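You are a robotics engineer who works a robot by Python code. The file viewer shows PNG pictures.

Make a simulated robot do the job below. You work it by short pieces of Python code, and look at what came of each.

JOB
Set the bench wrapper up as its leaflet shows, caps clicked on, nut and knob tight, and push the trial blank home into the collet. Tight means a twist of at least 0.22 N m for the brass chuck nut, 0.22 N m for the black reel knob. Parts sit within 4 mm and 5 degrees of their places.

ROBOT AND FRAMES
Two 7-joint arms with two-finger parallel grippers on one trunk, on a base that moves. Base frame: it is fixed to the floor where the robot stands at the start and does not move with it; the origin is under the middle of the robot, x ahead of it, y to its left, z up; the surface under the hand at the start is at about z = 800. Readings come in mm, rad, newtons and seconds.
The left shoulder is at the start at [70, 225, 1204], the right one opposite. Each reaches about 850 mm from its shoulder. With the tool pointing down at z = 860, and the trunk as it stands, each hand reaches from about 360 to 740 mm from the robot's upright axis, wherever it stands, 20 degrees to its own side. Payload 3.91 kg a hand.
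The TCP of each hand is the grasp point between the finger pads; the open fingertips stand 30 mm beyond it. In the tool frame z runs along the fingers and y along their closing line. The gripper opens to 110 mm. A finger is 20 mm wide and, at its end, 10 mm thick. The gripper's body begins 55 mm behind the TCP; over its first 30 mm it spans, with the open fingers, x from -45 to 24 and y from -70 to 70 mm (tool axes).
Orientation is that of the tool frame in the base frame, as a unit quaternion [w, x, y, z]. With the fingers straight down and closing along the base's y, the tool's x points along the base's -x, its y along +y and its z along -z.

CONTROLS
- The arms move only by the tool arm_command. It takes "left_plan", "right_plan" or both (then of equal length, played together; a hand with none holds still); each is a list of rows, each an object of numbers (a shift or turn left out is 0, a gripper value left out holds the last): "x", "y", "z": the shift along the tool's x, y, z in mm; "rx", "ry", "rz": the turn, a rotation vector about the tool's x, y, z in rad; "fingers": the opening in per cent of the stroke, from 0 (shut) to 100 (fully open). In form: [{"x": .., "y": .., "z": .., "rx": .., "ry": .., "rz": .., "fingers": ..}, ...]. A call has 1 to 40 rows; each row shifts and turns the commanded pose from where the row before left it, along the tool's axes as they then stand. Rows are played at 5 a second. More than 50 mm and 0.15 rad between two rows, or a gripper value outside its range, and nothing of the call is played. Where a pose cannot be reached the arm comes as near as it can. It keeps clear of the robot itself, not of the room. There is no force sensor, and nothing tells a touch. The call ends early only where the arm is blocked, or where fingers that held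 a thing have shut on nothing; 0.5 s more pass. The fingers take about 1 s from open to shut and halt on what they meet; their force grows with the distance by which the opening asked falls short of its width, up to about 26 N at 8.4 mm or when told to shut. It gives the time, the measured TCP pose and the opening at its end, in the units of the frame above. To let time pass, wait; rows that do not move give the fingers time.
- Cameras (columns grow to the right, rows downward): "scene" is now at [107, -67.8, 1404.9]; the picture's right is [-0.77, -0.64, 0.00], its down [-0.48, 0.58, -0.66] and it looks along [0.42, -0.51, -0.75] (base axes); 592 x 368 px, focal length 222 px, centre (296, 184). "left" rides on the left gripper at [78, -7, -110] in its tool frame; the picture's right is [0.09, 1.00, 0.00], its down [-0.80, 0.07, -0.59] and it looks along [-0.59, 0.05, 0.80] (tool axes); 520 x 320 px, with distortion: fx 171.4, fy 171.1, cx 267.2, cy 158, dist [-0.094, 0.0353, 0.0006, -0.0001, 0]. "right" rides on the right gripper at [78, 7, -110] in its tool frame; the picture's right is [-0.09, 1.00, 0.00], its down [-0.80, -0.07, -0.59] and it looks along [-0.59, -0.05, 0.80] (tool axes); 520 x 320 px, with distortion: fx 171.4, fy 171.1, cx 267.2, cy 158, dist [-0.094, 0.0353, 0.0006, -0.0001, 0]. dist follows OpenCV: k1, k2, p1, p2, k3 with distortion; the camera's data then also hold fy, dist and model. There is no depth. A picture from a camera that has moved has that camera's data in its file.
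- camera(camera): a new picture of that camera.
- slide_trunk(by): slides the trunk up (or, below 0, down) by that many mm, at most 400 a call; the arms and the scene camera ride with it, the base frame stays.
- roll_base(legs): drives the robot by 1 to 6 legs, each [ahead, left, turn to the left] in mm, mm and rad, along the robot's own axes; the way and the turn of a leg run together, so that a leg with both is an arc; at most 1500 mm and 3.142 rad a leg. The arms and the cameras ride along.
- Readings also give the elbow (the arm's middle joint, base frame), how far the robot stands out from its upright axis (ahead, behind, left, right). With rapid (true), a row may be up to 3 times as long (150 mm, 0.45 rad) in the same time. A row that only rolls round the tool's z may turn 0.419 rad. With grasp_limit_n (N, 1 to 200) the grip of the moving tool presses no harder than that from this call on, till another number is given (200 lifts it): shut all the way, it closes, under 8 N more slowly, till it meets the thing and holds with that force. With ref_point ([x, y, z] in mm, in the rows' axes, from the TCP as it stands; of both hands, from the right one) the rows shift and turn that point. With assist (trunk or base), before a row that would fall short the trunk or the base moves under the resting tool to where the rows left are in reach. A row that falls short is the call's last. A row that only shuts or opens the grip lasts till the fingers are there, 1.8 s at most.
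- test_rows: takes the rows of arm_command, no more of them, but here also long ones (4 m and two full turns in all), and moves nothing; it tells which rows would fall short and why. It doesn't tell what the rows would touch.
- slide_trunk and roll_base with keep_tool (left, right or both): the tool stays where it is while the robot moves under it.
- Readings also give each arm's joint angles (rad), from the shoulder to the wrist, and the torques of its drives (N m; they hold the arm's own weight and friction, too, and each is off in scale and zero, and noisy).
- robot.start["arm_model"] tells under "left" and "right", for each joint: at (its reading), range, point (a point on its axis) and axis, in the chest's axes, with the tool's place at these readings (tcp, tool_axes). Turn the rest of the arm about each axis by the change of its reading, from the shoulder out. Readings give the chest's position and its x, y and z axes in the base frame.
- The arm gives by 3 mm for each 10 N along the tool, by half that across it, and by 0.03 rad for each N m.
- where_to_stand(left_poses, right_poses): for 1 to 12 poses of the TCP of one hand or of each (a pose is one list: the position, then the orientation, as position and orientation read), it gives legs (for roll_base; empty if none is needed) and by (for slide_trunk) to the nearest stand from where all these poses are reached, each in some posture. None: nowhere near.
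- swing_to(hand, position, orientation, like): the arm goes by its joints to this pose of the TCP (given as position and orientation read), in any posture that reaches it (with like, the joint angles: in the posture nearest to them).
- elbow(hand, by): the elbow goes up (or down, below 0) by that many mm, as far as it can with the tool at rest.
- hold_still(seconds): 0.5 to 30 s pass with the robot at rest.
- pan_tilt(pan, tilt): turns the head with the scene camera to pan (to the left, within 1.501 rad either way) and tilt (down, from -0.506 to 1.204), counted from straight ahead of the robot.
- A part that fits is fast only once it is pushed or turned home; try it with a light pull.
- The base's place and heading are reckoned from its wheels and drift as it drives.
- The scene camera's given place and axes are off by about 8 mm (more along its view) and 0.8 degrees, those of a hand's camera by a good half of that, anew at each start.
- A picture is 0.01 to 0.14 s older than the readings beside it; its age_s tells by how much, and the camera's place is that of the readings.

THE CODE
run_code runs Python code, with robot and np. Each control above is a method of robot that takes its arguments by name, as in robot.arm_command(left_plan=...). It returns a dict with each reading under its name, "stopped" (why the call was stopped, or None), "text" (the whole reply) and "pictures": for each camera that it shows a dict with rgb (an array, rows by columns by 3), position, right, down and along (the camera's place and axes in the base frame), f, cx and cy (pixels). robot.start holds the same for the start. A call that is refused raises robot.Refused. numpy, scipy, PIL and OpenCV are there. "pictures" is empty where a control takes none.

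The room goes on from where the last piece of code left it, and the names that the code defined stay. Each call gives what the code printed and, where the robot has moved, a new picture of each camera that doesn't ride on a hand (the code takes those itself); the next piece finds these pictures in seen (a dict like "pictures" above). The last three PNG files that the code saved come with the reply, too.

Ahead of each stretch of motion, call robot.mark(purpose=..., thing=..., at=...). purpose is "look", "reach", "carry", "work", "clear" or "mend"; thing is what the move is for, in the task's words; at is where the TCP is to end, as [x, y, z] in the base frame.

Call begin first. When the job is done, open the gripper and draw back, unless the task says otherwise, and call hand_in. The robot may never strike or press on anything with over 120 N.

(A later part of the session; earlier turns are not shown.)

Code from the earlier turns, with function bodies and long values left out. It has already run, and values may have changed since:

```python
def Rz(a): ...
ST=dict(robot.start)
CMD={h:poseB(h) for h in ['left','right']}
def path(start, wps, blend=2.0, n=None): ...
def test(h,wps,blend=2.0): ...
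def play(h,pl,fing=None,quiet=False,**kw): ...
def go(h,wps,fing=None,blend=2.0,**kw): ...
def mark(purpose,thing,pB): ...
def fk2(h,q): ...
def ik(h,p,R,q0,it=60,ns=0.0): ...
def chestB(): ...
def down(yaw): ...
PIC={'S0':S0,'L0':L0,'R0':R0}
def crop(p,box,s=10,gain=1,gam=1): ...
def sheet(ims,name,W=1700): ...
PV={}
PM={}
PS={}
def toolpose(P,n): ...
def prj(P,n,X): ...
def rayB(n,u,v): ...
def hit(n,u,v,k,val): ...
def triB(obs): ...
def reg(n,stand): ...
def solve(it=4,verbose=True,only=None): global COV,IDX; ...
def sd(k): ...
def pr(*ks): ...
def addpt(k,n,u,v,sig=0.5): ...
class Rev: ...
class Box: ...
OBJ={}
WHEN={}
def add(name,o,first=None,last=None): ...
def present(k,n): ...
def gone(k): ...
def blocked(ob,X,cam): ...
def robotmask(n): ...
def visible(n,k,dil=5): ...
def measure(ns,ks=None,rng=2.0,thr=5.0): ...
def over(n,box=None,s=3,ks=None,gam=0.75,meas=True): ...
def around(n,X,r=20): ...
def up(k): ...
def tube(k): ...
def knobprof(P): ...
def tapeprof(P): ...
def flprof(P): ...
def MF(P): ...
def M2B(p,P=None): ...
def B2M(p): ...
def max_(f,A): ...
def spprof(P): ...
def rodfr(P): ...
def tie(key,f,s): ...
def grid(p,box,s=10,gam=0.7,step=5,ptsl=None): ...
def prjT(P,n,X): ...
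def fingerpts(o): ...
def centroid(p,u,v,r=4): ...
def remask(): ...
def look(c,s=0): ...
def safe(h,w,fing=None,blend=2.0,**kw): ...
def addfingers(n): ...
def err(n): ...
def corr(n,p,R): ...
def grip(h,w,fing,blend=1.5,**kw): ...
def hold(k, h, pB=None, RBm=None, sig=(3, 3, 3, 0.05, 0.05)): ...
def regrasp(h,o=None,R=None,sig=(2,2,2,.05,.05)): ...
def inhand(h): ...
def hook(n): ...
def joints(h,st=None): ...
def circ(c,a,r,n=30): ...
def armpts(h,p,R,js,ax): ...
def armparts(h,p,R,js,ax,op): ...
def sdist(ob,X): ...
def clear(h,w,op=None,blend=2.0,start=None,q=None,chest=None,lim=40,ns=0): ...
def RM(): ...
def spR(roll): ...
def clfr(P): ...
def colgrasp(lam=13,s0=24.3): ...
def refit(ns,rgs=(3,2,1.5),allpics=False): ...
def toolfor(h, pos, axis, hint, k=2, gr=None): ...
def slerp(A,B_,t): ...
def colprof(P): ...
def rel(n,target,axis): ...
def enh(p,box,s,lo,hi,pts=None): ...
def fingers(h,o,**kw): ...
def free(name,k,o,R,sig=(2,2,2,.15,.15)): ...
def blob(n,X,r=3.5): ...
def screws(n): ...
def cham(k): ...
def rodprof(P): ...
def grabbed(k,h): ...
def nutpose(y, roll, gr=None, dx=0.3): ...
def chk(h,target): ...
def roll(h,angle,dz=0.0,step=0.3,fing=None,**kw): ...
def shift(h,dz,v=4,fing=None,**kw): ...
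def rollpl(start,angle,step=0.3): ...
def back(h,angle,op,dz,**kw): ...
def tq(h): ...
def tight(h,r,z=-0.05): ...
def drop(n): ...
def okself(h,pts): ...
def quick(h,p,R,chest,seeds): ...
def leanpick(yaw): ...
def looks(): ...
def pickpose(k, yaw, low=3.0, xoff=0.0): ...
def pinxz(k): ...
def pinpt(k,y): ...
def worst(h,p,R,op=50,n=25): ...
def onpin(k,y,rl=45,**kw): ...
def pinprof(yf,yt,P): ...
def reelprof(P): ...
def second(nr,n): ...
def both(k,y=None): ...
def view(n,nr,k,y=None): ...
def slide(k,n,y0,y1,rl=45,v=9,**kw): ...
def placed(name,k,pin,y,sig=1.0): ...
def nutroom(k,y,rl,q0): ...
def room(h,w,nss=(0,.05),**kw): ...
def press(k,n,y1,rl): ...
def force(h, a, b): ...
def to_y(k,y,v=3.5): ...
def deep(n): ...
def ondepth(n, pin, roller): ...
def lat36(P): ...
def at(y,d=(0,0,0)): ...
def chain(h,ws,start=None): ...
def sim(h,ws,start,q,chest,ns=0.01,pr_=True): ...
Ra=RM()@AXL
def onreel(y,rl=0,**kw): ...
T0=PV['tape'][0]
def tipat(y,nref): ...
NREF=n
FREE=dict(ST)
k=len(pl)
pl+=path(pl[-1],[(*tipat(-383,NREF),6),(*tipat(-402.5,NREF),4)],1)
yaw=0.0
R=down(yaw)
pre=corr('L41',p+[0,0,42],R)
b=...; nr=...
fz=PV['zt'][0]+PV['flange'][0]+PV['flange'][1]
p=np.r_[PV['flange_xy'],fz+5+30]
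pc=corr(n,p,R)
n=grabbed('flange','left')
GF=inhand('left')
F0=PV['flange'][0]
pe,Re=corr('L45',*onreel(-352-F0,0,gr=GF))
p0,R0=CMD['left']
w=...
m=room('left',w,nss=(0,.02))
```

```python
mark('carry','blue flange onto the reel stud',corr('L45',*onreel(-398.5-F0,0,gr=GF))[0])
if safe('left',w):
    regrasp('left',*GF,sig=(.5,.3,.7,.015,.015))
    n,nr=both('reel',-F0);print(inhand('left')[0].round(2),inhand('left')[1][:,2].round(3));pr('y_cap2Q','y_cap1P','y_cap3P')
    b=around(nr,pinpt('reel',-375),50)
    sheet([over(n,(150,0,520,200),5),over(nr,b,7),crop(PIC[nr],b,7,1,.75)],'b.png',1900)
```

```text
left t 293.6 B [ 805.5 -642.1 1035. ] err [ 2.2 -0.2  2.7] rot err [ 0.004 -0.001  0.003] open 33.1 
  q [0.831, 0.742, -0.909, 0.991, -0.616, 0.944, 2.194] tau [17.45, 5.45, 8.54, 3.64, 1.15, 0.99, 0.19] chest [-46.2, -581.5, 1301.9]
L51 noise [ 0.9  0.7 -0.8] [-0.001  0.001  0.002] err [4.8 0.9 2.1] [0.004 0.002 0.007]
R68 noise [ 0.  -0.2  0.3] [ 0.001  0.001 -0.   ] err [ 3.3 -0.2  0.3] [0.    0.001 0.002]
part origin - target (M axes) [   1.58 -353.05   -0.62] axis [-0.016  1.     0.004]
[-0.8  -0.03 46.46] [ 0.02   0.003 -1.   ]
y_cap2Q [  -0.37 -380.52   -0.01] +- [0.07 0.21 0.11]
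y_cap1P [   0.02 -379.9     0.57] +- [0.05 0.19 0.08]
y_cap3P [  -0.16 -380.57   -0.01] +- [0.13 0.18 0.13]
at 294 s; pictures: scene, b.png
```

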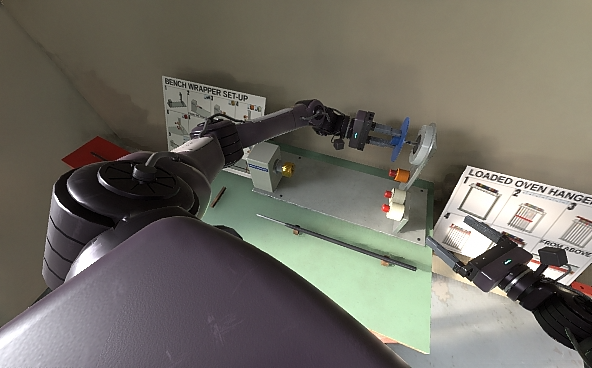

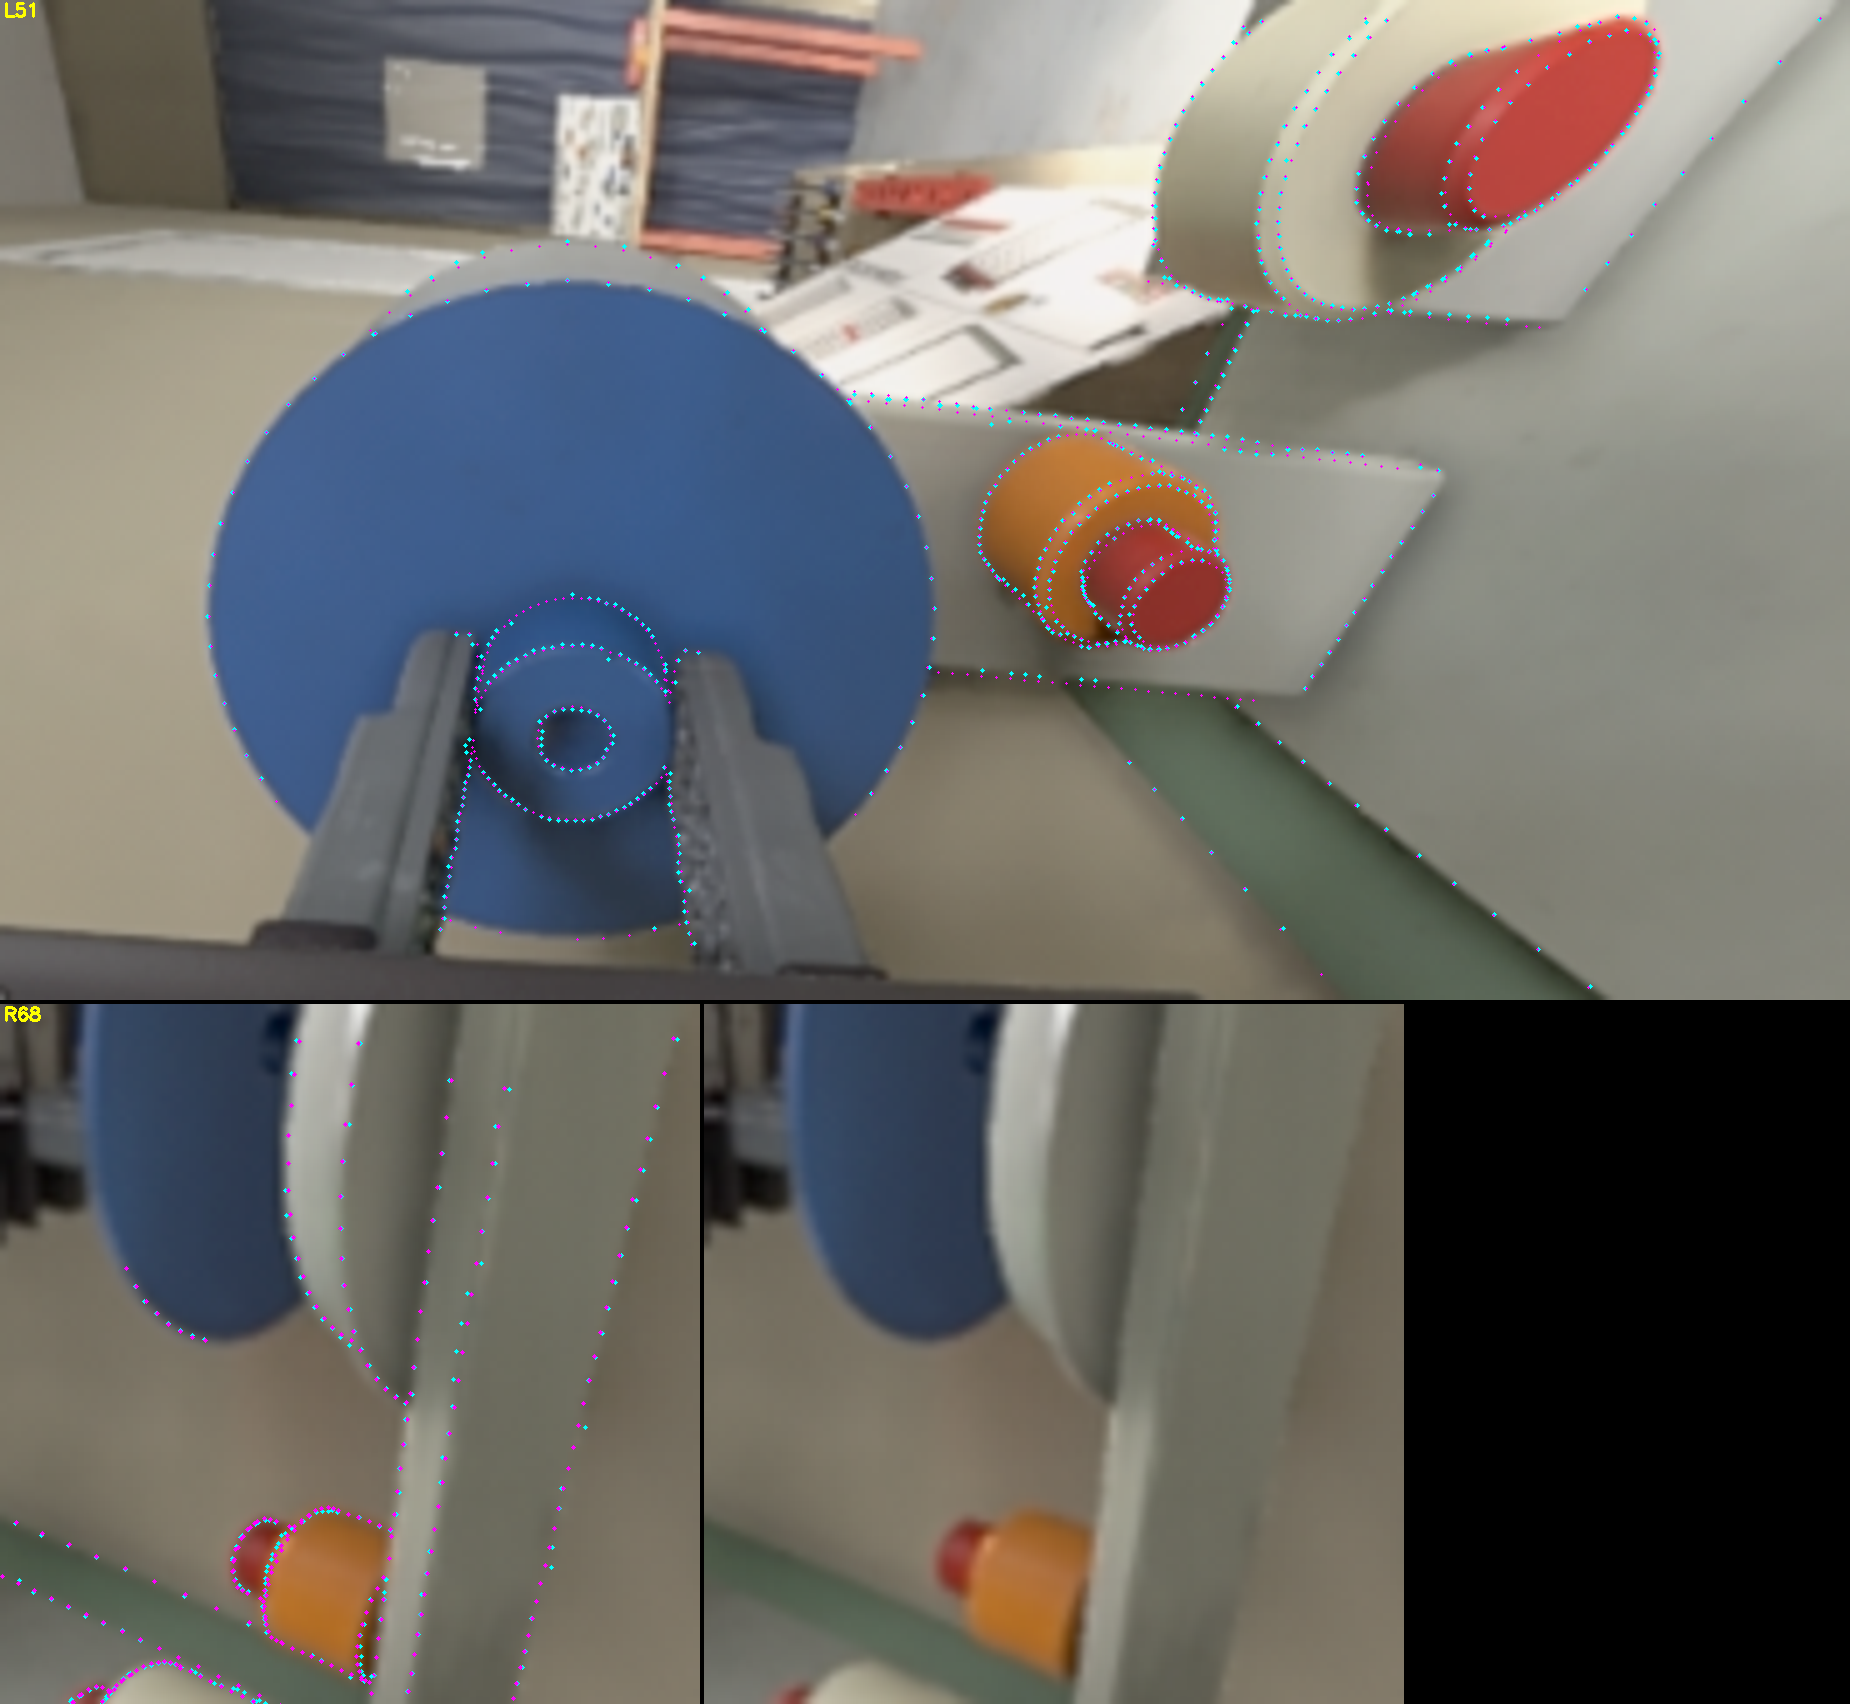

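```python
NREF=n;GR=GF;FREE=dict(ST)
def atf(y):
    p,R=corr(NREF,*onreel(y-F0,0,gr=GR));return p+[.3,0,-.1],R
go('left',[(*atf(-359),5),(*atf(-375),6),(*atf(-385),3),(*atf(-402.5),5)],blend=1)
regrasp('left',*GR,sig=(.5,.3,1,.015,.015))
n,nr=both('reel',-F0);print(inhand('left')[0].round(2),inhand('left')[1][:,2].round(3),force('left',FREE,ST))
sheet([over(n,(180,40,350,195),6),over(nr,b,7)],'b.png',1900)
```

```text
left t 296.3 B [ 802.8 -688.2 1035.1] err [0.6 3.2 2.5] rot err [0.    0.003 0.003] open 33.1 
  q [0.867, 0.639, -0.925, 0.941, -0.609, 0.892, 2.194] tau [20.8, 0.52, 8.1, 4.52, 1.64, 0.97, 0.14] chest [-45.6, -579.9, 1301.4]
L52 noise [0.4 0.7 0.1] [-0.001  0.001 -0.001] err [3.7 4.8 2.4] [-0.001  0.005  0.004]
R69 noise [-0.2 -0.2 -0.1] [0.001 0.001 0.   ] err [3.5 1.3 0.6] [-0.001  0.001  0.003]
part origin - target (M axes) [  -0.63 -398.66    0.33] axis [-0.014  1.    -0.002]
[-0.78 -0.04 46.53] [ 0.026  0.001 -1.   ] [ 2.5 -8.9  0.7]
at 296 s; pictures: scene, b.png
```

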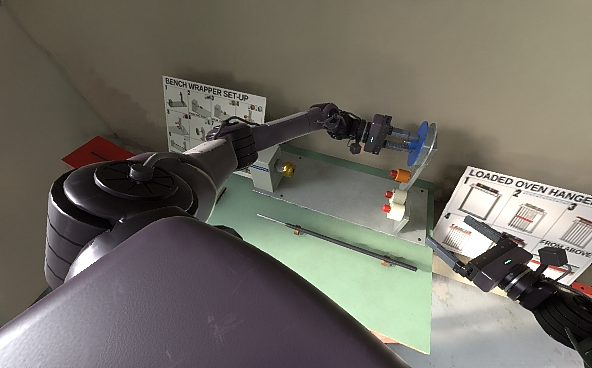

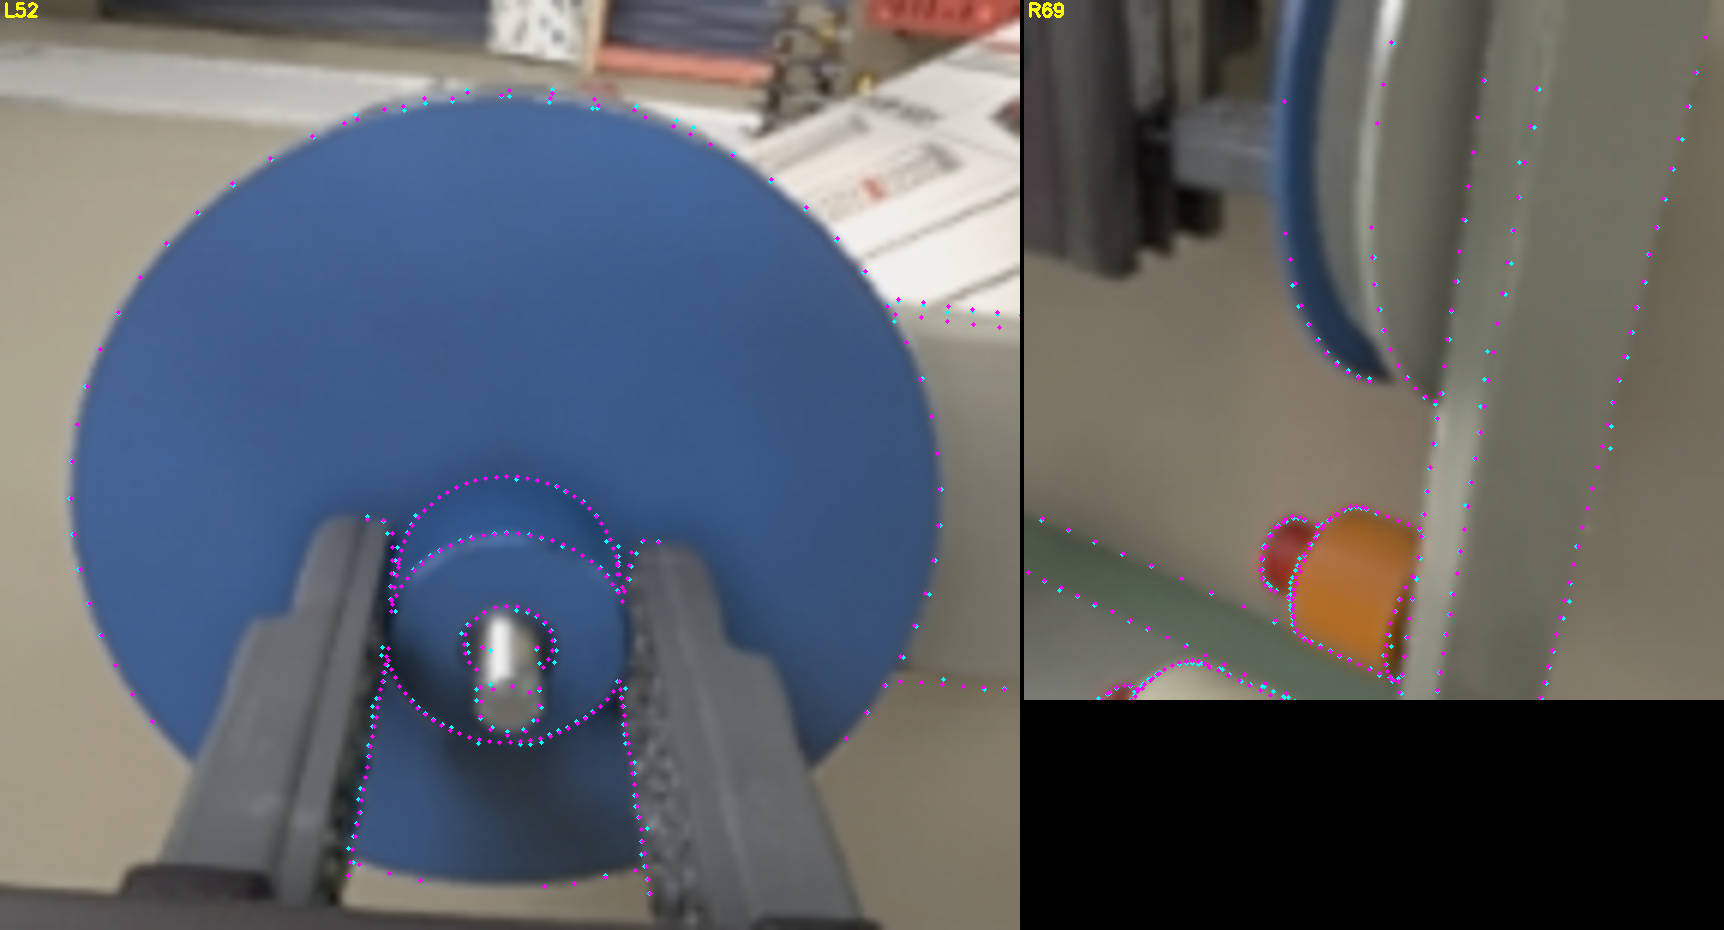

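```python
pn,Rn=atf(-399.5)
placed('flangeP','flange','reel',-398.7-F0,1.0)
pk=pinpt('reel',-362.4+33.5)
c,C=chestB();q=np.array(ST['left_joint angles'])
for a in(-.9,-.7,0,.8,1.57,2.0,2.3,2.5,2.7,3.14):
    Rr=Ra@Rz(a);q,ok=ik('left',C.T@(pk-c),C.T@Rr,q);_,_,js,ax=fk2('left',q);parts=armparts('left',pk,Rr,js@C.T+c,ax@C.T,50)
    print(a,ok,q.round(2),{k:round(918-v[:,0].max()) for k,v in parts.items()},min((round(float(sdist(OBJ[k],parts[x]))),x,k) for k in OBJ if WHEN[k][1]>1e8 for x in('wrist','fore','cam','body')))
st=CMD['left'];CMD['left']=(pn,Rn)
yaw=.3;R=down(yaw);p=np.r_[PV['knob_xy'],PV['zt'][0]+4+30];pre=corr('L41',p+[0,0,40],R)
w=[(pn+[0,55,0],Rn,25),([730,-565,1035],slerp(R,Rn,.9)),([550,-390,985],slerp(down(0),Rn,.4)),([500,-100,935],R),(pre[0]+[5,-25,35],R),(*pre,25)]
m=room('left',w,nss=(0,.02),op=50);print(m);test('left',w+[(p,R)]);CMD['left']=st
```

```text
-0.9 True [ 0.82  0.61 -0.7   0.85 -0.93  0.84  2.83] {'wrist': 63, 'fore': 151, 'cam': 132, 'body': 27, 'fing': 68} (89, 'body', 'reel')
-0.7 True [ 0.82  0.64 -0.74  0.88 -0.86  0.87  2.68] {'wrist': 62, 'fore': 153, 'cam': 143, 'body': 30, 'fing': 73} (89, 'body', 'reel')
0 True [ 0.84  0.7  -0.9   0.96 -0.62  0.92  2.19] {'wrist': 58, 'fore': 160, 'cam': 171, 'body': 65, 'fing': 101} (89, 'body', 'reel')
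0.8 True [ 0.88  0.76 -1.09  1.02 -0.33  0.96  1.62] {'wrist': 58, 'fore': 166, 'cam': 147, 'body': 28, 'fing': 71} (89, 'body', 'reel')
1.57 True [ 0.95  0.79 -1.29  1.04 -0.05  0.98  1.06] {'wrist': 59, 'fore': 170, 'cam': 99, 'body': 40, 'fing': 65} (85, 'wrist', 'hs')
2.0 True [ 0.99  0.79 -1.4   1.04  0.1   0.97  0.75] {'wrist': 62, 'fore': 172, 'cam': 60, 'body': 36, 'fing': 65} (79, 'wrist', 'hs')
2.3 True [ 1.01  0.79 -1.47  1.03  0.21  0.97  0.53] {'wrist': 63, 'fore': 172, 'cam': 35, 'body': 42, 'fing': 70} (76, 'wrist', 'hs')
2.5 True [ 1.03  0.79 -1.52  1.03  0.27  0.97  0.38] {'wrist': 65, 'fore': 172, 'cam': 22, 'body': 49, 'fing': 75} (73, 'wrist', 'hs')
2.7 True [ 1.05  0.79 -1.58  1.02  0.34  0.96  0.24] {'wrist': 66, 'fore': 172, 'cam': 13, 'body': 58, 'fing': 82} (71, 'wrist', 'hs')
3.14 True [ 1.09  0.77 -1.69  0.99  0.49  0.94 -0.08] {'wrist': 70, 'fore': 170, 'cam': 6, 'body': 86, 'fing': 101} (66, 'wrist', 'hs')
25 rows; end q [-0.09  1.82 -1.69  1.26  0.25  0.53  2.37] least margin (np.float64(0.29), 11, 4) 
   {'fing-flangeP': (7.8, 0), 'fing-tapeP': (11.1, 0), 'fing-reel': (12.3, 0), 'fing-knob': (24.5, 24), 'body-hs': (25.7, 9)}
25 rows; end q [ 0.07  1.82 -1.78  1.27  0.16  0.54  2.3 ] least margin (np.float64(0.29), 11, 4) 
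   {'fing-flangeP': (7.8, 0), 'fing-tapeP': (11.1, 0), 'fing-reel': (12.3, 0), 'fing-knob': (24.5, 24), 'body-hs': (25.7, 9)}
25.7
26 every row is in reach
at 296 s; pictures: scene
```

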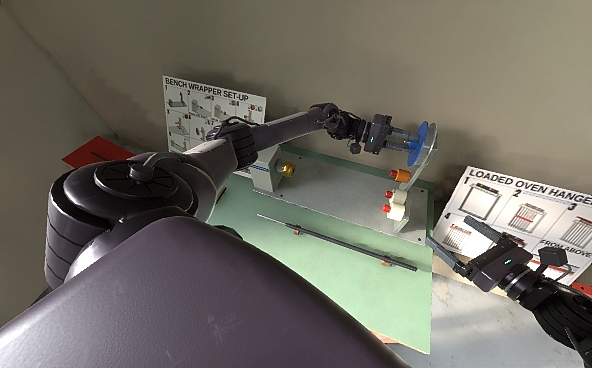

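```python
st=CMD['left'];CMD['left']=(pn,Rn)
yaw=0.0;R=down(yaw);p=np.r_[PV['knob_xy'],PV['zt'][0]+4+30];pre=corr('L41',p+[0,0,40],R)
w=[(pn+[0,55,0],Rn,25),([725,-570,1040],slerp(R,Rn,.9)),([540,-400,995],slerp(R,Rn,.4)),([490,-100,935],R),(pre[0]+[5,-25,30],R),(*pre,25)]
m=room('left',w,nss=(0,.02),op=50);print(m);CMD['left']=st
if m>20:
    mark('clear','blue flange',pn+[0,55,0])
    play('left',[(pn,Rn),(pn,Rn)],{1:54},quiet=True)
    mark('reach','black reel knob',p)
    if safe('left',w):
        n=look('left');screws(n);nr=look('right');screws(nr);refit([n,nr]);pr('knob','knob_xy','y_flangeP')
        sheet([over(n,(170,20,360,190),6),over(nr,b,7)],'a.png',1900)
```

```text
25 rows; end q [-0.13  1.81 -1.67  1.26  0.27  0.53  2.08] least margin (np.float64(0.23), 11, 4) 
   {'fing-flangeP': (7.8, 0), 'fing-tapeP': (11.1, 0), 'fing-reel': (12.4, 0), 'fing-knob': (24.5, 24)}
25 rows; end q [-0.02  1.82 -1.73  1.27  0.21  0.54  2.04] least margin (np.float64(0.23), 11, 4) 
   {'fing-flangeP': (7.8, 0), 'fing-tapeP': (11.1, 0), 'fing-reel': (12.4, 0), 'fing-knob': (24.5, 24)}
99
left t 304.1 B [440.3  93.9 873.2] err [0.9 0.5 1.2] rot err [0.002 0.002 0.007] open 54.2 
  q [0.079, 1.826, -1.787, 1.267, 0.159, 0.55, 2.0] tau [-1.89, 19.72, -0.76, -5.2, -0.07, -0.07, 0.09] chest [-47.1, -578.3, 1299.1]
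L53 noise [-0.3 -0.1 -0.4] [-0.  0.  0.] err [-2.  -0.9  0.3] [-0.     0.003  0.011]
R70 noise [-0.1 -0.3 -0.7] [-0.001  0.002  0.   ] err [3.5 0.5 0.7] [-0.001  0.002  0.001]
knob [17.24 19.6  11.26  8.    3.78] +- [0.1  0.05 0.11 1.   0.09]
knob_xy [438.46  93.34] +- [0.27 0.27]
y_flangeP [  -0.08 -407.85   -0.13] +- [0.37 0.47 0.34]
at 304 s; pictures: scene, a.png
```

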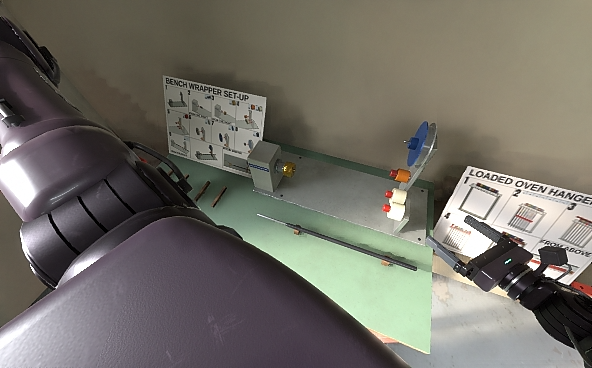

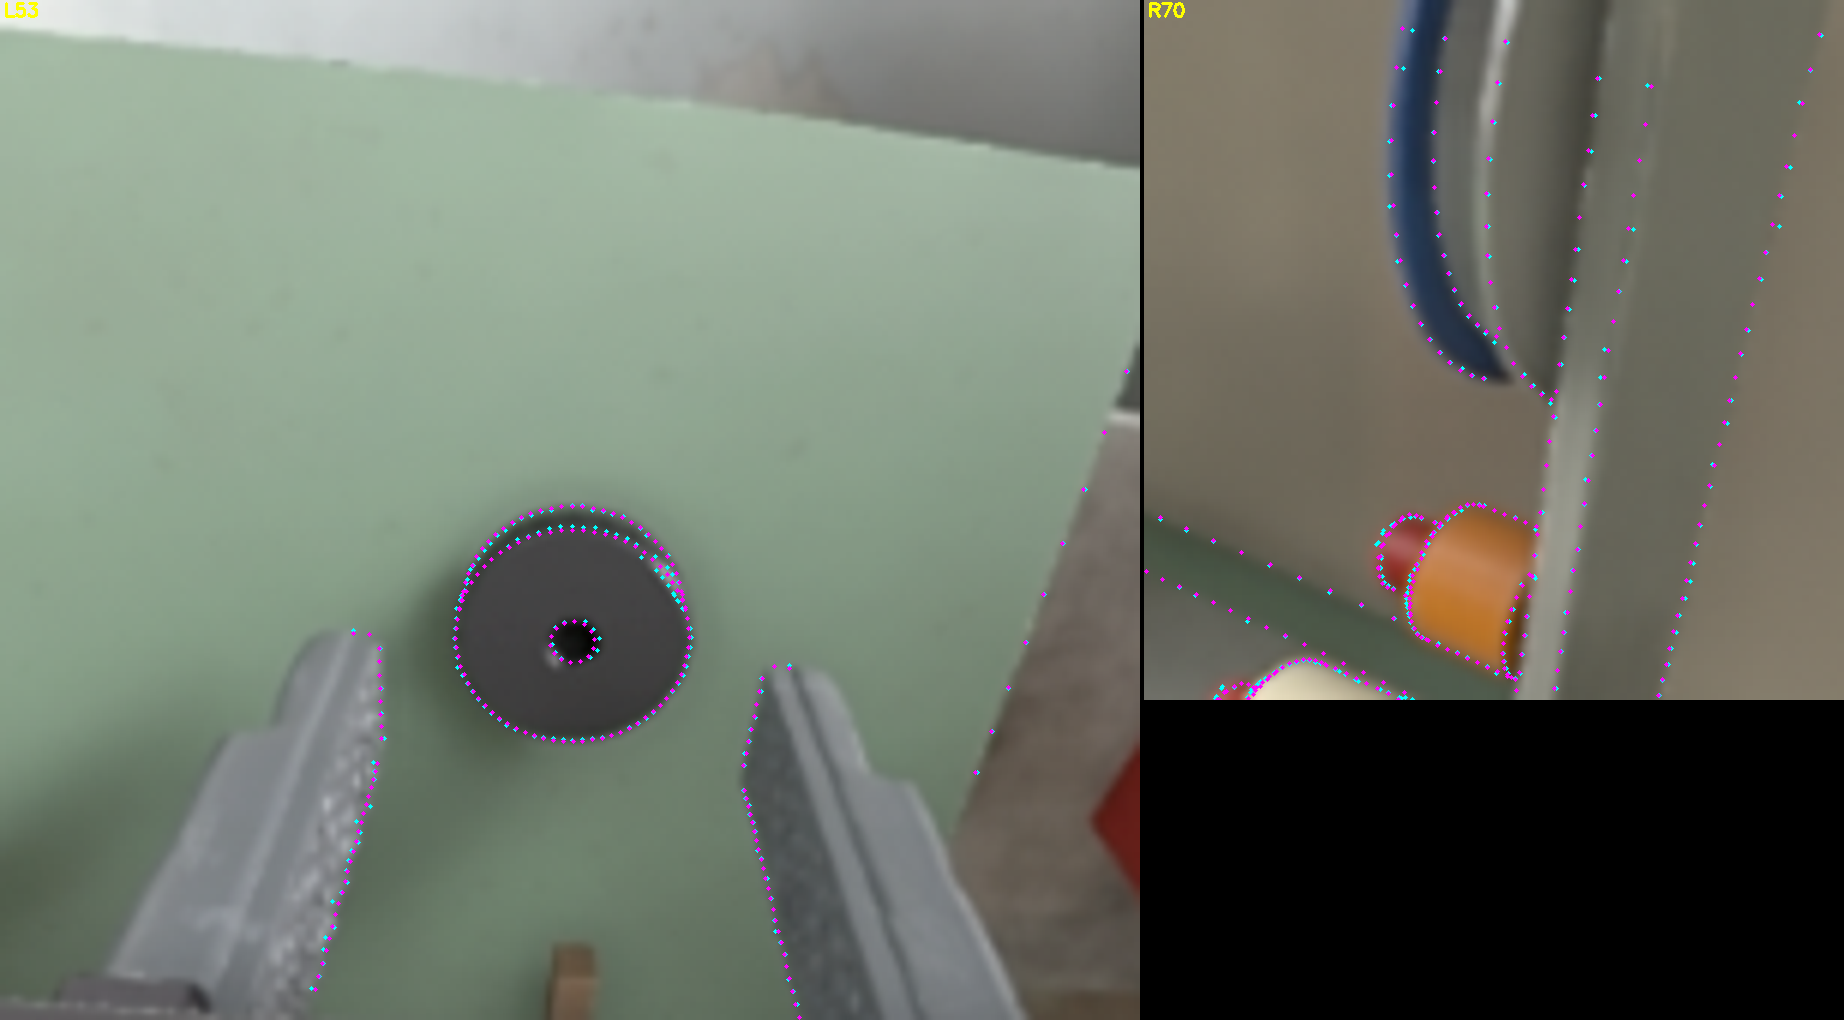

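```python
p=np.r_[PV['knob_xy'],PV['zt'][0]+4+30];pc=corr(n,p,R)
mark('reach','black reel knob',pc[0])
grip('left',[(pc[0]+[0,0,14],pc[1],18),(*pc,9)],0)
n=grabbed('knob','left');GK=inhand('left')
sheet([over(n,(205,75,325,195),7)],'a.png',1900)
A0=-.7
def kpose(y,a,gr=None):
    Rr=Ra@Rz(a);return toolfor('left',pinpt('reel',y),RM()[:,1],Rr[:,1],k=1,gr=gr)
pe,Re=corr('L51',*kpose(-362.4+10,A0));p0,R0=CMD['left']
w=[(p0+[0,0,50],R0,25),([500,-120,935],slerp(R0,Ra,.05)),([545,-400,990],slerp(R0,Ra,.4)),([720,-565,1038],slerp(R0,Ra,.9)@Rz(A0*.2)),(pe+[0,40,0],Ra@Rz(A0*.7),35),(pe,Re,18)]
m=room('left',w,nss=(0,.02));print(m,pe);test('left',w)
```

```text
left t 306.4 B [441.8  94.7 836.6] err [1.3 0.5 1.9] rot err [0.002 0.001 0.001] open 38.1 
  q [0.089, 1.709, -1.815, 1.159, 0.185, 0.539, 2.028] tau [-1.26, 19.57, -0.91, -5.45, -0.03, 0.03, 0.13] chest [-47.2, -578.3, 1299.1]
L54 noise [ 0.  -0.5 -0.6] [-0.  0.  0.] err [-0.6 -1.   1.5] [0.002 0.001 0.004]
in hand [ 1.46 -0.17 35.15] [ 0.002  0.003 -1.   ]
27 rows; end q [ 0.82  0.69 -0.83  0.92 -0.76  0.93  2.77] least margin (np.float64(0.23), 26, 7) 
   {'part-table': (4.9, 0), 'fing-table': (10.1, 0), 'part-reel': (10.5, 26), 'fing-reel': (20.1, 26), 'part-flangeP': (23.1, 26), 'fing-flangeP': (28.3, 26)}
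27 rows; end q [ 0.82  0.66 -0.76  0.89 -0.86  0.9   2.69] least margin (np.float64(0.26), 13, 4) 
   {'part-table': (4.9, 0), 'fing-table': (10.1, 0), 'part-reel': (10.5, 26), 'fing-reel': (20.1, 26), 'part-flangeP': (23.1, 26), 'fing-flangeP': (28.3, 26)}
99 [ 803.382 -642.146 1031.644]
27 every row is in reach
at 306 s; pictures: scene, a.png
```

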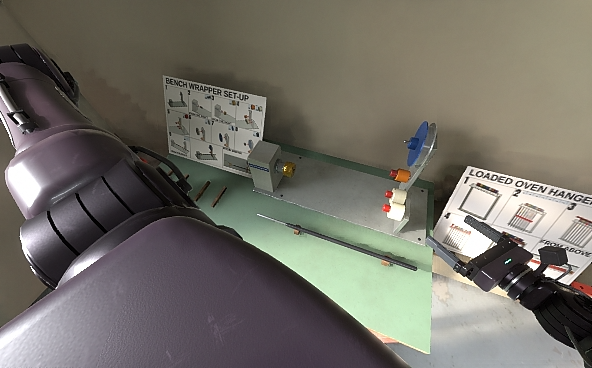

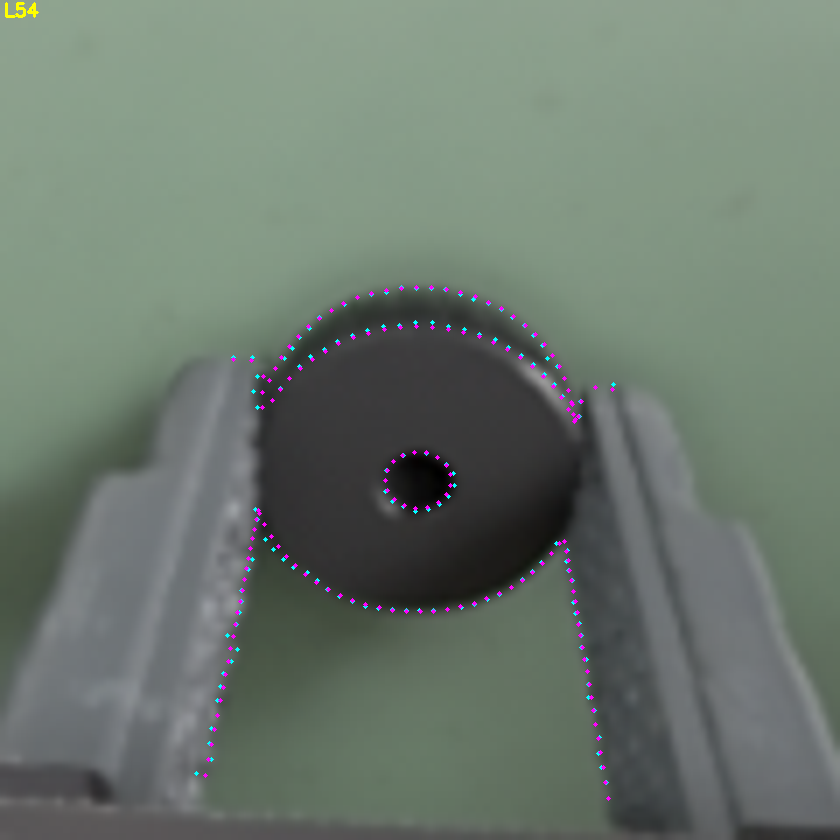

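```python
mark('carry','black reel knob onto the reel stud',corr('L51',*kpose(-366,A0))[0])
if safe('left',w):
    n,nr=both('reel',-362.4);print(inhand('left')[0].round(2),inhand('left')[1][:,2].round(3));pr('y_flangeP')
    sheet([over(n,(180,40,350,195),6),over(nr,b,7)],'b.png',1900)
```

```text
left t 312.8 B [ 803.  -642.4 1035.3] err [-0.4 -0.3  3.7] rot err [-0.002 -0.002  0.001] open 38.1 
  q [0.798, 0.684, -0.757, 0.932, -0.829, 0.901, 2.714] tau [16.84, 5.23, 6.99, 3.88, 0.74, 0.98, 0.18] chest [-46.6, -580.4, 1302.5]
L55 noise [0.7 0.6 0. ] [-0.    -0.001  0.002] err [1.8 0.8 3.2] [-0.004 -0.004  0.008]
R71 noise [ 0.2 -0.2 -0.3] [0.001 0.    0.   ] err [ 2.9 -0.3  0.3] [0.    0.001 0.001]
part origin - target (M axes) [-2.78  9.74  1.17] axis [-0.002  1.    -0.007]
[ 1.14 -0.14 35.46] [ 0.004  0.003 -1.   ]
y_flangeP [  -0.52 -408.54   -0.25] +- [0.14 0.31 0.15]
at 313 s; pictures: scene, b.png
```

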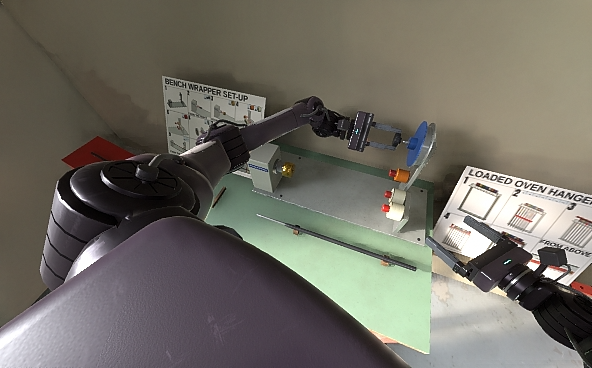

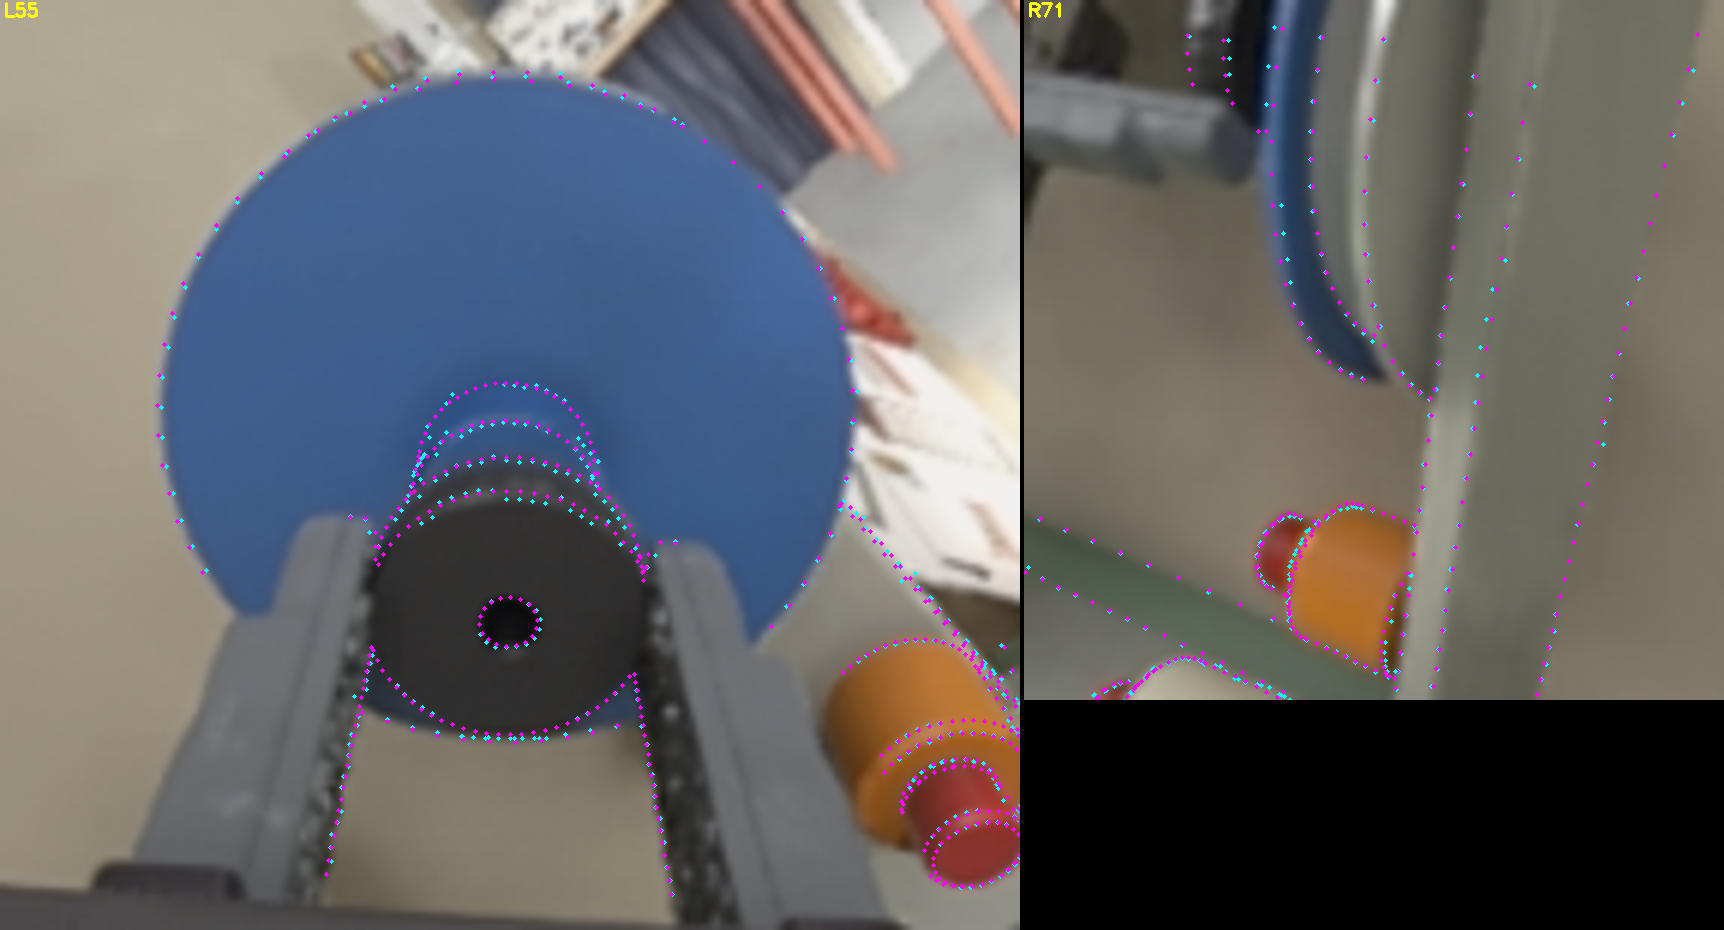

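```python
NREF=n;GR=inhand('left')
go('left',[(*corr(NREF,*kpose(-360,A0,GR)),4)],blend=1)
n,nr=both('reel',-362.4);print(inhand('left')[0].round(2),inhand('left')[1][:,2].round(3))
```

```text
left t 313.8 B [ 804.9 -648.5 1033.3] err [-1.2  1.   2.6] rot err [-0.002 -0.006  0.005] open 38.1 
  q [0.822, 0.665, -0.78, 0.901, -0.831, 0.899, 2.714] tau [17.81, 4.47, 6.87, 3.71, 0.76, 0.92, 0.14] chest [-46.6, -580.4, 1302.5]
L56 noise [ 0.4  0.3 -0.1] [-0.    -0.     0.003] err [2.2 1.9 2.3] [-0.002 -0.005  0.01 ]
R72 noise [ 0.2  0.  -0.5] [ 0.001  0.    -0.   ] err [2.8 0.  0.2] [0.    0.    0.001]
part origin - target (M axes) [ 0.71  3.23 -1.16] axis [-0.003  1.     0.002]
[ 0.79 -0.09 35.85] [ 0.004  0.003 -1.   ]
at 314 s; pictures: scene
```

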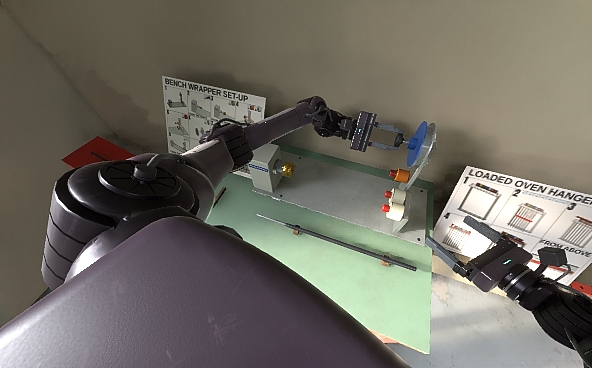

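```python
for k in['L54','L55','L56']:
    im=PIC[k]['rgb'].astype(float).mean(2)[135:153,256:275];bg=np.median(im);wt=np.clip(bg*.75-im,0,None);yy,xx=np.mgrid[135:153,256:275]
    print(k,(wt*xx).sum()/wt.sum(),(wt*yy).sum()/wt.sum())
sheet([crop(PIC[k],(232,108,298,170),9,2,.8) for k in['L54','L55','L56']]+[over(k,(232,108,298,170),9) for k in['L54','L55','L56']],'a.png',1900);pr('knob')
```

```text
L54 265.3910984848485 143.54545454545453
L55 264.3709996048992 143.09482418016594
L56 264.44167610419026 143.1392978482446
knob [17.22 19.63 11.2   8.    4.07] +- [0.1  0.04 0.1  1.   0.06]
at 314 s; pictures: a.png
```

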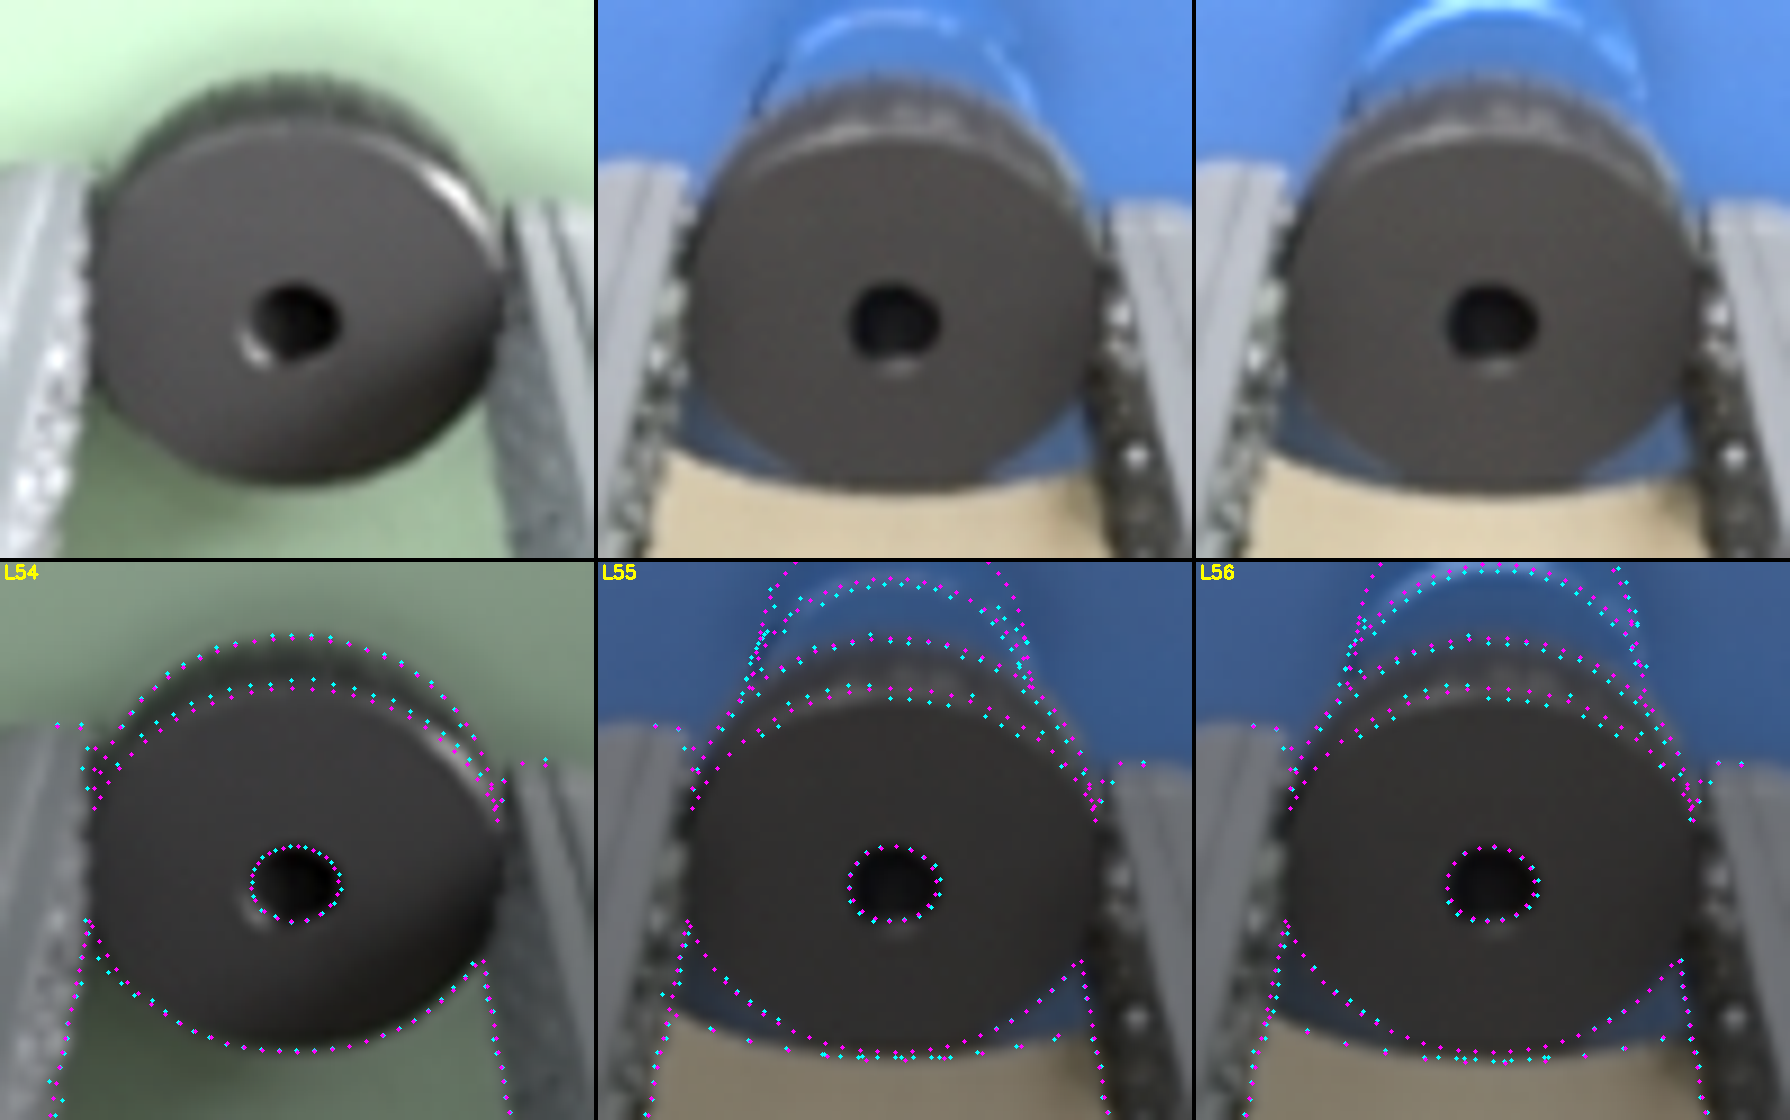

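```python
GR=(np.array([1.3,-.15,35.3]),GK[1]);NREF=n;FREE=dict(ST)
regrasp('left',*GR,sig=(.05,.05,.05,.005,.005))
go('left',[(*corr(NREF,*kpose(-361,A0,GR)),2),(*corr(NREF,*kpose(-370,A0,GR)),3)],blend=1)
n,nr=both('reel',0);print(force('left',FREE,ST),deep(n))
```

```text
left t 315.2 B [ 804.6 -658.9 1034.6] err [-1.2  2.   3.1] rot err [-0.005  0.003  0.003] open 38.1 
  q [0.826, 0.642, -0.777, 0.894, -0.829, 0.885, 2.721] tau [17.64, 4.42, 7.14, 3.7, 1.22, 0.45, 0.2] chest [-46.5, -580.0, 1301.7]
L57 noise [ 0.5  0.  -0.2] [ 0.    -0.001  0.002] err [0.7 2.5 2.6] [-0.006  0.003  0.009]
R73 noise [ 0.3 -0.1 -0.4] [0.001 0.    0.   ] err [2.5 0.  0.3] [0.    0.    0.001]
part origin - target (M axes) [  -1.46 -369.48    0.31] axis [ 0.002  1.    -0.002]
[ 2.9 -2.1 -1.1] [ 119.71 -369.47 1035.08]
at 315 s; pictures: scene
```

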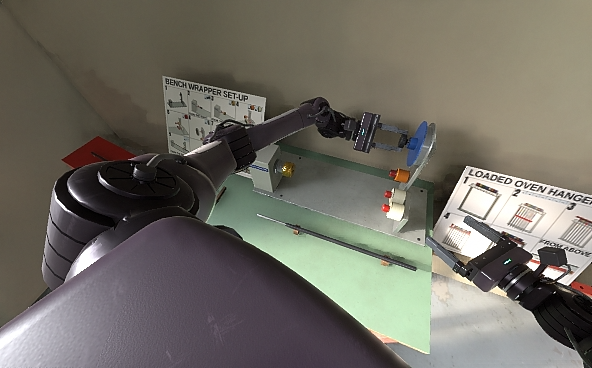

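```python
def kp(y,a,d=(0,0,0)):
    p,R=corr(NREF,*kpose(y,a,GR));return p+np.array(d),R
go('left',[(*kp(-375,A0,(.5,0,0)),3)],blend=.5)
n,nr=both('reel',0);print(force('left',FREE,ST),deep(n))
sheet([over(n,(180,40,350,195),6),over(nr,b,7)],'b.png',1900)
```

```text
left t 316.1 B [ 804.6 -658.9 1034.6] err [-1.6  6.9  3. ] rot err [-0.003  0.005  0.003] open 38.1 
  q [0.834, 0.635, -0.784, 0.881, -0.829, 0.887, 2.719] tau [19.43, 0.6, 7.32, 4.01, 1.89, -0.04, 0.19] chest [-47.0, -578.4, 1301.1]
L58 noise [ 0.5 -0.1 -0.2] [ 0.    -0.001  0.002] err [0.4 7.3 2.4] [-0.006  0.004  0.008]
R74 noise [ 0.4 -0.3 -0.2] [ 0.    -0.     0.001] err [2.5 1.8 1. ] [-0.001 -0.     0.002]
part origin - target (M axes) [  -1.41 -369.54    0.28] axis [ 0.003  1.    -0.002]
[  7.4 -10.3  -2. ] [ 119.75 -369.53 1035.07]
at 316 s; pictures: scene, b.png
```

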